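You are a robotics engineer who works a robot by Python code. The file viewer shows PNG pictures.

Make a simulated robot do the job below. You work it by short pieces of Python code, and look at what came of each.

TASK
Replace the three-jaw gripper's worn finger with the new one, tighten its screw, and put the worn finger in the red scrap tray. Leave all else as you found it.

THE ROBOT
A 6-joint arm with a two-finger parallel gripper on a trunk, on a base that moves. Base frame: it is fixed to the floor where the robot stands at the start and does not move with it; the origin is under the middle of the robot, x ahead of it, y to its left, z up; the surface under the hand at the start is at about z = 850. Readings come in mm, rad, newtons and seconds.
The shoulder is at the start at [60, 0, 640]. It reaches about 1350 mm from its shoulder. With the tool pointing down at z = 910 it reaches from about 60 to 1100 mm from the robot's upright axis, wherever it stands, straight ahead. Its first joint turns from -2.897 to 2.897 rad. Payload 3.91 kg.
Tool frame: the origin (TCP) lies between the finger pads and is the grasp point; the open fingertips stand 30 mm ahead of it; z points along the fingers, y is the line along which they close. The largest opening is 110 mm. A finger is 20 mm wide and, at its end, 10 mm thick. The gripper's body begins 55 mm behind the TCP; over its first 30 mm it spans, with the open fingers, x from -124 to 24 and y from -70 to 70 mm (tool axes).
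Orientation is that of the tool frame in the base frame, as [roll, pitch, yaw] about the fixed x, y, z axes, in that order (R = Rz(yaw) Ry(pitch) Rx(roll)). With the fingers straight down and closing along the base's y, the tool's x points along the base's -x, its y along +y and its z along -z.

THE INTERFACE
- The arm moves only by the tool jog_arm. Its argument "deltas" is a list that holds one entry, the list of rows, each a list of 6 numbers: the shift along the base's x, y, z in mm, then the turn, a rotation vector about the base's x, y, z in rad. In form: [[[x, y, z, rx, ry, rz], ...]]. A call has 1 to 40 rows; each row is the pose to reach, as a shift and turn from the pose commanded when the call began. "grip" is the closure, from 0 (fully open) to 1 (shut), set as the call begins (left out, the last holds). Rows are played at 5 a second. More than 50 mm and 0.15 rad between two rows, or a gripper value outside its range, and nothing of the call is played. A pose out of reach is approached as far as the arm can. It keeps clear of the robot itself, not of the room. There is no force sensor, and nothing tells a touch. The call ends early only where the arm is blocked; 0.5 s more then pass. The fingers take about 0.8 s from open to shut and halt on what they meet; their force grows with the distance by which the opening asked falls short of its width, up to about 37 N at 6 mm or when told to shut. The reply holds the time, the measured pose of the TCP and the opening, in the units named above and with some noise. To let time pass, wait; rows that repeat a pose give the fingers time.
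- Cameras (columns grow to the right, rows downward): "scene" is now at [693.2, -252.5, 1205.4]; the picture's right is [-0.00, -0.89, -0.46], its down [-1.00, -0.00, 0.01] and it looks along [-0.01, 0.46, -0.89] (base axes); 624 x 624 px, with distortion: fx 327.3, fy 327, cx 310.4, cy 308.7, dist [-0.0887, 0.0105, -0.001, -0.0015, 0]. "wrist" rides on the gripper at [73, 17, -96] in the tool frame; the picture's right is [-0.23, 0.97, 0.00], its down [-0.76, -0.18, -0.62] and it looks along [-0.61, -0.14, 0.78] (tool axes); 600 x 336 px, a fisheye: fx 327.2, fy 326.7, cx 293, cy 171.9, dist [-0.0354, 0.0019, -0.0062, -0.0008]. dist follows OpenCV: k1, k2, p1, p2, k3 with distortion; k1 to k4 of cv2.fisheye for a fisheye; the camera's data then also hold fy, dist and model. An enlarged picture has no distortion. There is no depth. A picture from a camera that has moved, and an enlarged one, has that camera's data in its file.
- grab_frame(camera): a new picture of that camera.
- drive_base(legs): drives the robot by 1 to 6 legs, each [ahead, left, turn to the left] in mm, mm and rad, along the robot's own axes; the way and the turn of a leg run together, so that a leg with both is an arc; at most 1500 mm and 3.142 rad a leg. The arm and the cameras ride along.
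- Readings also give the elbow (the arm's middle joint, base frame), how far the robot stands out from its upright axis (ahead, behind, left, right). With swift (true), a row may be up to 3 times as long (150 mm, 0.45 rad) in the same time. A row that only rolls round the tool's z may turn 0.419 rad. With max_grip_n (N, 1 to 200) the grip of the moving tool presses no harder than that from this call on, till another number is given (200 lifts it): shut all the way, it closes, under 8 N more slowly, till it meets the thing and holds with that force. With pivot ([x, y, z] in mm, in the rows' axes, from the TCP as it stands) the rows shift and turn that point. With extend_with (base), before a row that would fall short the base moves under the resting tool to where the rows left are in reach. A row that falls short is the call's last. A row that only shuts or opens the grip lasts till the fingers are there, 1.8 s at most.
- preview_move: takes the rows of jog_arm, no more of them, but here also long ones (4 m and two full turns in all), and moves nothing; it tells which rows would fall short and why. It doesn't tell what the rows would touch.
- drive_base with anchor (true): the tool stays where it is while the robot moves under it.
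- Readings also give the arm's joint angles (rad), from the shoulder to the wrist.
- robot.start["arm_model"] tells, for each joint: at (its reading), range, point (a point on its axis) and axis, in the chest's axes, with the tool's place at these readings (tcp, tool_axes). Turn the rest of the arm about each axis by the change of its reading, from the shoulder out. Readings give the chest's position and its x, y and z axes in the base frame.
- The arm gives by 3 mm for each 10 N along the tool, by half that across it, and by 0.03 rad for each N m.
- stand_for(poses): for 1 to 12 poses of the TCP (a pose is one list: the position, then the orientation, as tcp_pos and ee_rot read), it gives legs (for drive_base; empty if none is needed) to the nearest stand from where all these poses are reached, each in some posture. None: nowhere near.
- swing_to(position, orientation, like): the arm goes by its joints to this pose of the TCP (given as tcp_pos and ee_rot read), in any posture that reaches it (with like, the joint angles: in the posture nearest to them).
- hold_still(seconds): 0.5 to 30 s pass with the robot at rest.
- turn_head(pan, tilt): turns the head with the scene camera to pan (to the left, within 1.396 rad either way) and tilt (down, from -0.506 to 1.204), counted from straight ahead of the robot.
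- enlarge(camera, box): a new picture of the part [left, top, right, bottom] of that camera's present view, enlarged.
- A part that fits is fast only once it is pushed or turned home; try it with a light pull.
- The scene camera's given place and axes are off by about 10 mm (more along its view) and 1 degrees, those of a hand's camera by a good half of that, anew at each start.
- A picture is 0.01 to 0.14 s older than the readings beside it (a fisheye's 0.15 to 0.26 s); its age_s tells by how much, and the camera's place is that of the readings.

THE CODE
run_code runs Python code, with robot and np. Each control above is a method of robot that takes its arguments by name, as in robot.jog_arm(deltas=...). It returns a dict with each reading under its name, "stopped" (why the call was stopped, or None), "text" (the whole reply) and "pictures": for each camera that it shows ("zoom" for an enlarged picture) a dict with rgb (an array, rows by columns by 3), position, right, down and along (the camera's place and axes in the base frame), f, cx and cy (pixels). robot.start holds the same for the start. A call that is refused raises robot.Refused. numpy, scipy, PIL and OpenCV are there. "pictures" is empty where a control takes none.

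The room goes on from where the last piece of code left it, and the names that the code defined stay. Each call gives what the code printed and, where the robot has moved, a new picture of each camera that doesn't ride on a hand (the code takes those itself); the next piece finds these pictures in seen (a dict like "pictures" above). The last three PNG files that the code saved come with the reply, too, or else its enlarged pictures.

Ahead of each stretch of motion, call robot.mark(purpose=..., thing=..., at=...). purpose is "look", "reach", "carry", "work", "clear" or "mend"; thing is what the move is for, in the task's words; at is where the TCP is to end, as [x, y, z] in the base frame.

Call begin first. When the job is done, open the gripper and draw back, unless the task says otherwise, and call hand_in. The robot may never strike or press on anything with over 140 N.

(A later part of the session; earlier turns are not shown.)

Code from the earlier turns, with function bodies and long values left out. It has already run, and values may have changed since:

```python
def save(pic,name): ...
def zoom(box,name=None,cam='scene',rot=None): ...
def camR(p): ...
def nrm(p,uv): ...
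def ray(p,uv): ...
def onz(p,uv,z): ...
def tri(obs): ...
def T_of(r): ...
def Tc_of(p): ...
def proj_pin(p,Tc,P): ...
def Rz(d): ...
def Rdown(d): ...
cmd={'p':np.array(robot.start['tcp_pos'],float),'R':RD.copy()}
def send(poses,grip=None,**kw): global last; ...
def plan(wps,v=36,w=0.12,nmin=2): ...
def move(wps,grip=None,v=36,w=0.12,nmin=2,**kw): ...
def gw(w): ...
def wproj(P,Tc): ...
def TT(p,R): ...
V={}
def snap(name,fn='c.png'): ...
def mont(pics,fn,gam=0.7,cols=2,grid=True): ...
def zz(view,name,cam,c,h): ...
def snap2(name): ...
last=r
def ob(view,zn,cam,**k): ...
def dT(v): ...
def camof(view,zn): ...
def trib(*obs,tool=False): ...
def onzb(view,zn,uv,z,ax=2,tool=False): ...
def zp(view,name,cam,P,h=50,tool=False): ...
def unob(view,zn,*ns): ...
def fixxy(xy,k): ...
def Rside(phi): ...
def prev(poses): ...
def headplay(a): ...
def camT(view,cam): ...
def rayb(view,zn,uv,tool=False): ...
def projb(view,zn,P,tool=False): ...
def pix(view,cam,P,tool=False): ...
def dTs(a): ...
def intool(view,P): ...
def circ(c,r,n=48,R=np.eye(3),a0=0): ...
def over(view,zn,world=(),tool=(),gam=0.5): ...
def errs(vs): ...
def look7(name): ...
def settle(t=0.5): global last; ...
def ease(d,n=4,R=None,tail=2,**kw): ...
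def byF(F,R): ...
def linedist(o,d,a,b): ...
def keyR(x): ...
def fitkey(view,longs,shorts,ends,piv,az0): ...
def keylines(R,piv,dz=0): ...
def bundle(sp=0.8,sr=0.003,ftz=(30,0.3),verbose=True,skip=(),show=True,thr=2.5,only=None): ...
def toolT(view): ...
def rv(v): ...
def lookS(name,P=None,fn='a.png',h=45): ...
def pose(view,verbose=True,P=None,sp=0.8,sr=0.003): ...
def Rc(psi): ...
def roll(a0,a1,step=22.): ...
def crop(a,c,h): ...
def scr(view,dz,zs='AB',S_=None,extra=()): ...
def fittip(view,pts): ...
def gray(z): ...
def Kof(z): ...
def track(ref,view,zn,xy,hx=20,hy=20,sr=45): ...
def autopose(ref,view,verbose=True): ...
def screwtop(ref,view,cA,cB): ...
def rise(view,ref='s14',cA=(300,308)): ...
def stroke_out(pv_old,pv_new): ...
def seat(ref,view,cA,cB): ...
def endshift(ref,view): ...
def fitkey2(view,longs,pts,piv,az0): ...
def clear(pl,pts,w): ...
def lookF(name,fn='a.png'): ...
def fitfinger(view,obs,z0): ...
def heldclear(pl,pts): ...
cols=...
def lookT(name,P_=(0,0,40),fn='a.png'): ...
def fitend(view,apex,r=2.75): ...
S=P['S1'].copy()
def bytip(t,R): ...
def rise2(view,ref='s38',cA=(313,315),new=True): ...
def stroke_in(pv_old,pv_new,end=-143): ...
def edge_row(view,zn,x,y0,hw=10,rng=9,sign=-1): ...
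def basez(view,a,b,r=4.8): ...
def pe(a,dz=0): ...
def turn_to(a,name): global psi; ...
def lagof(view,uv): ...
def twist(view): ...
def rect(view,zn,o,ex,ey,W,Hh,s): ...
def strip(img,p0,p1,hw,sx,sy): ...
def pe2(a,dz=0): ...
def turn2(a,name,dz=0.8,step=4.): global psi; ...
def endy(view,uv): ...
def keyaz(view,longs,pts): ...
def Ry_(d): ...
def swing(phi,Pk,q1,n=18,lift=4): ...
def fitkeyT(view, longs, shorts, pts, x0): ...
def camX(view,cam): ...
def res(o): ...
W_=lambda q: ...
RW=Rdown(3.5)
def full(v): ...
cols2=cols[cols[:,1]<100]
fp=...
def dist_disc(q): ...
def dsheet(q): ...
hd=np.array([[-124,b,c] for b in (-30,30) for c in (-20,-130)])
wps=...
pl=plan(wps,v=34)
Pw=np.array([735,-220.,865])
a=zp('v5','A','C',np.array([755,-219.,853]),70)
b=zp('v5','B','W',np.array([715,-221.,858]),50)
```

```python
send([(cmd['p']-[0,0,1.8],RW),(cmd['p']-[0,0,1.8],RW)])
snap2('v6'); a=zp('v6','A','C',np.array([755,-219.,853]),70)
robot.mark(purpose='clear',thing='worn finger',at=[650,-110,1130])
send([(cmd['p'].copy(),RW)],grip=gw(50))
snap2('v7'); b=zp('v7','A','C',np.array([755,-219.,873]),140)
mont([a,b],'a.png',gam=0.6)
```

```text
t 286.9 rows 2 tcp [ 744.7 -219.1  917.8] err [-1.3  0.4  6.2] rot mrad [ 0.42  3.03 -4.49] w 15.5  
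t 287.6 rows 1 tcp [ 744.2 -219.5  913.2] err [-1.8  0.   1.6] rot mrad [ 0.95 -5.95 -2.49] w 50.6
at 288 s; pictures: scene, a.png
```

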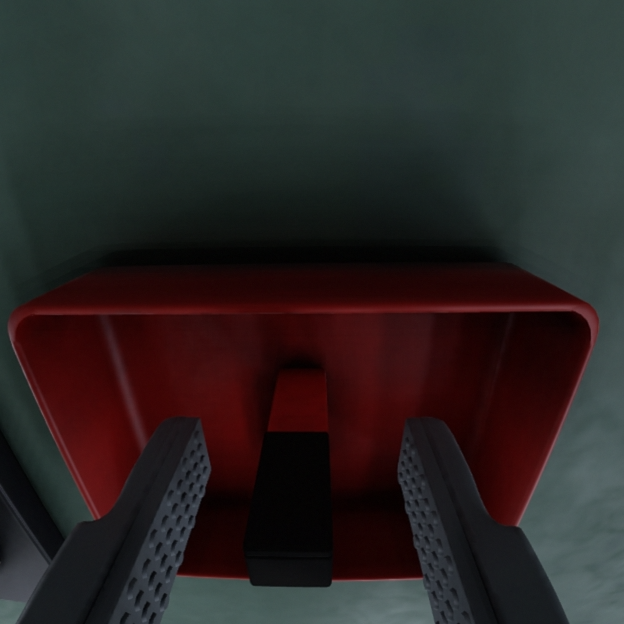

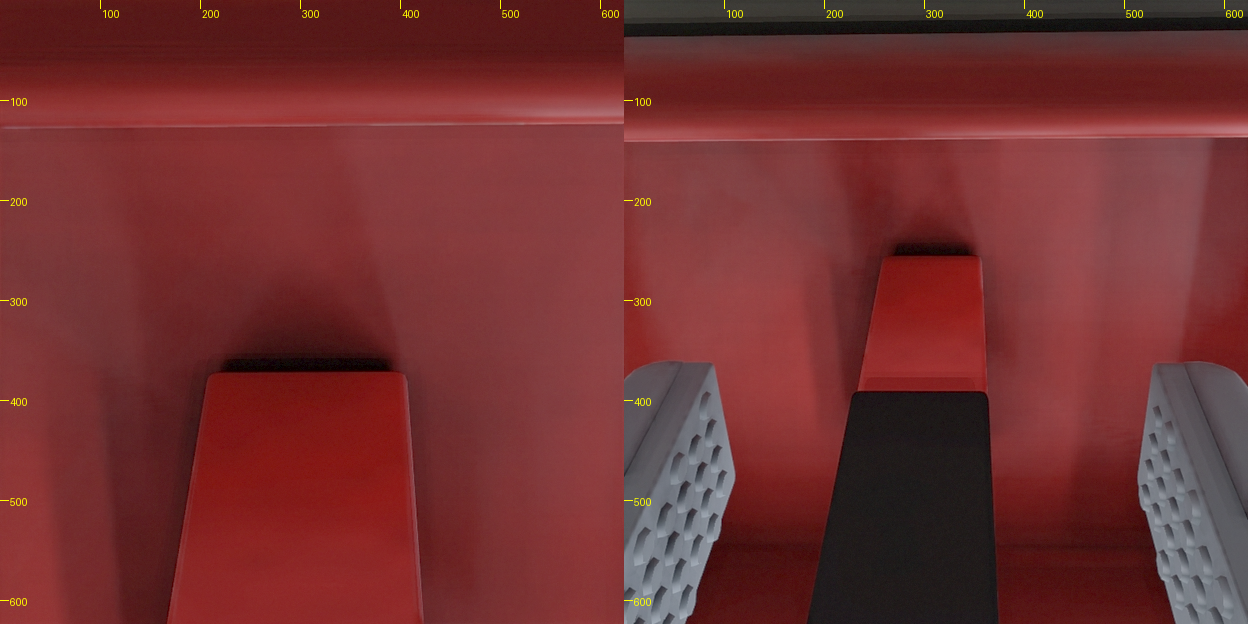

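```python
wps=[([744,-219,975],RW),([700,-165,1075],RW),([625,-70,1140],RW)]
pl=plan(wps,v=38); print(prev(pl),clear(pl,cols2,110))
robot.mark(purpose='clear',thing='worn finger',at=[625,-70,1140])
send(pl,grip=gw(80)); settle()
snap2('v8')
a=zp('v8','A','C',np.array([635,-5.,945]),110); b=zp('v8','B','W',np.array([635,-5.,945]),70)
c=zp('v8','C','C',np.array([590,220.,865]),60); d=zp('v8','D','W',np.array([731,-220.,870]),70)
mont([a,b,c,d],'a.png',gam=0.6)
a=zp('v8','E','C',S,52); b=zp('v8','F','W',S,48); mont([a,b,V['v8']['full']],'b.png',gam=0.55,cols=3)
```

```text
every row is in reach [127.3, 127.6, 128.7, 115.2, 94.8, 82.7, 82.5, 92.4, 107.5, 117.3, 120.0]
t 291.0 rows 11 tcp [ 623.3  -71.  1143.9] err [-1.7 -1.   3.9] rot mrad [ 0.83 -3.96 -2.49] w 79.5  
t 291.5 err [-1.7 -1.   3.9] [ 0.83 -3.96 -2.49] w 79.5
at 291 s; pictures: scene, a.png, b.png
```

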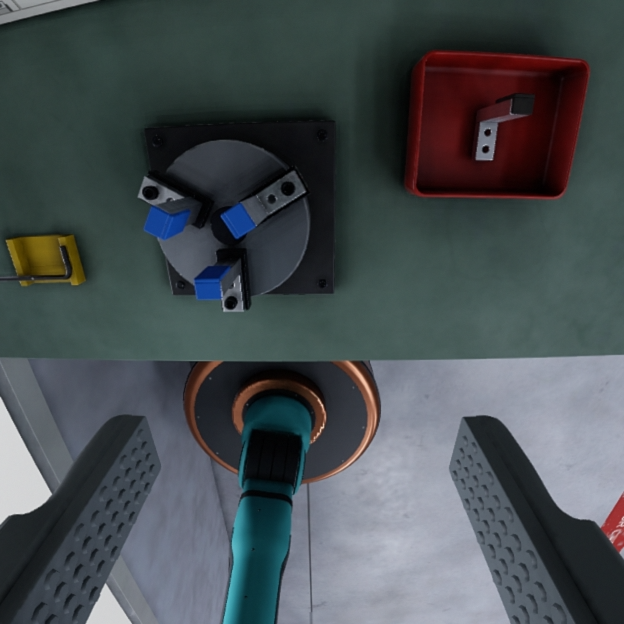

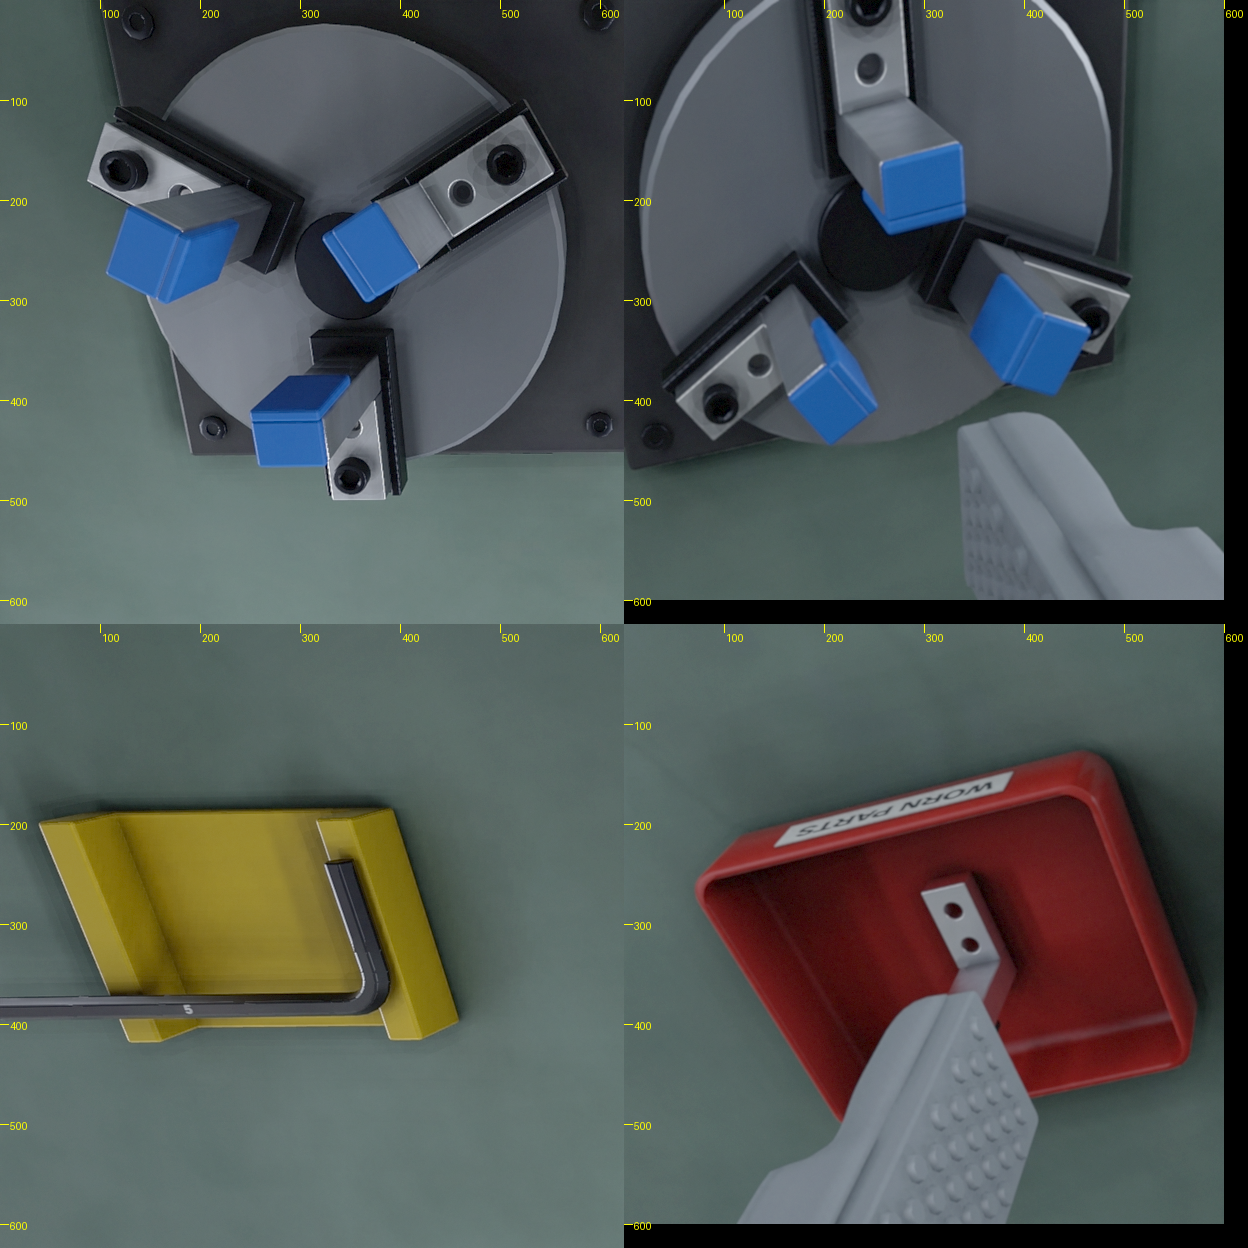

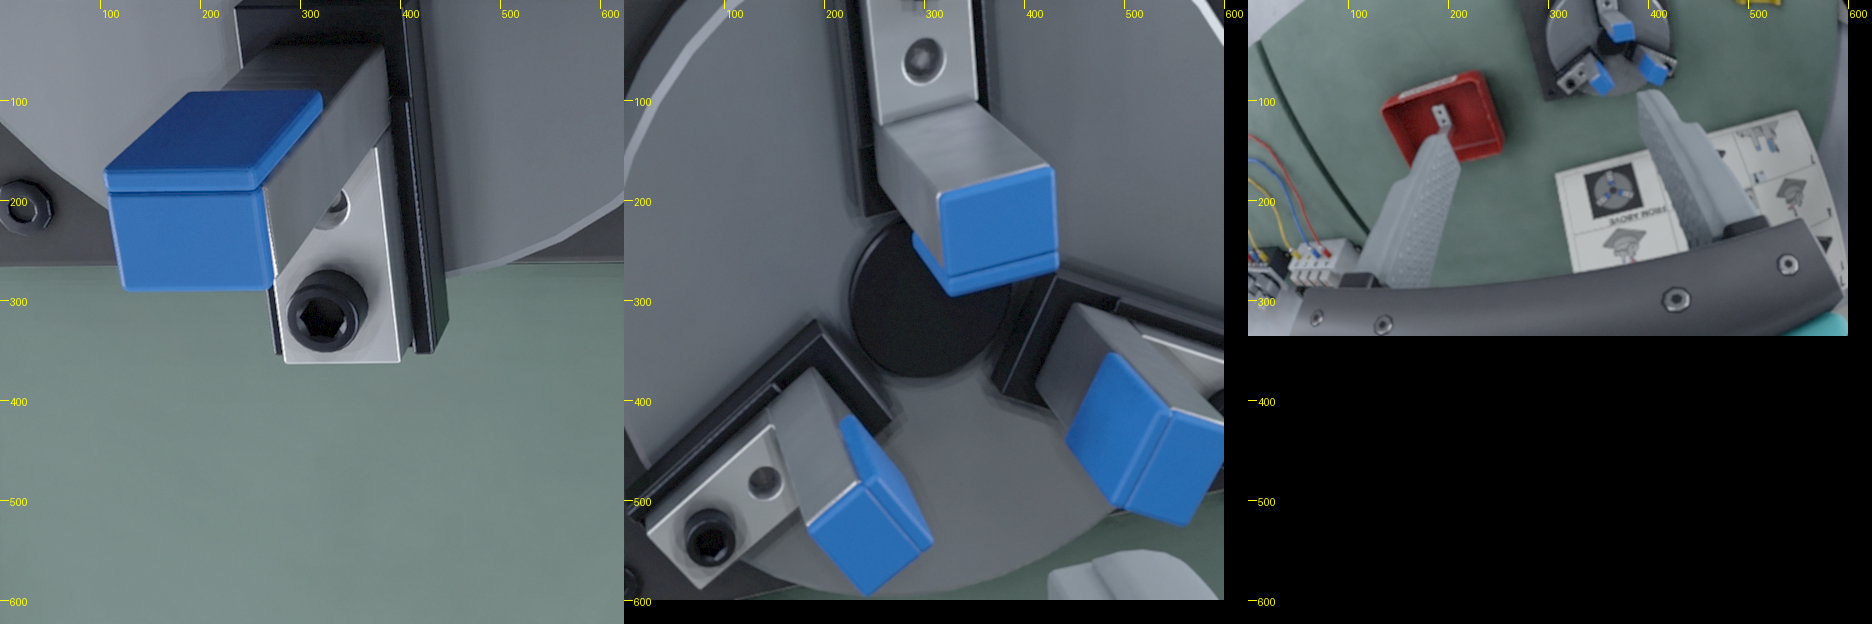

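Request:
hand_in()

```text
Handed in.
```

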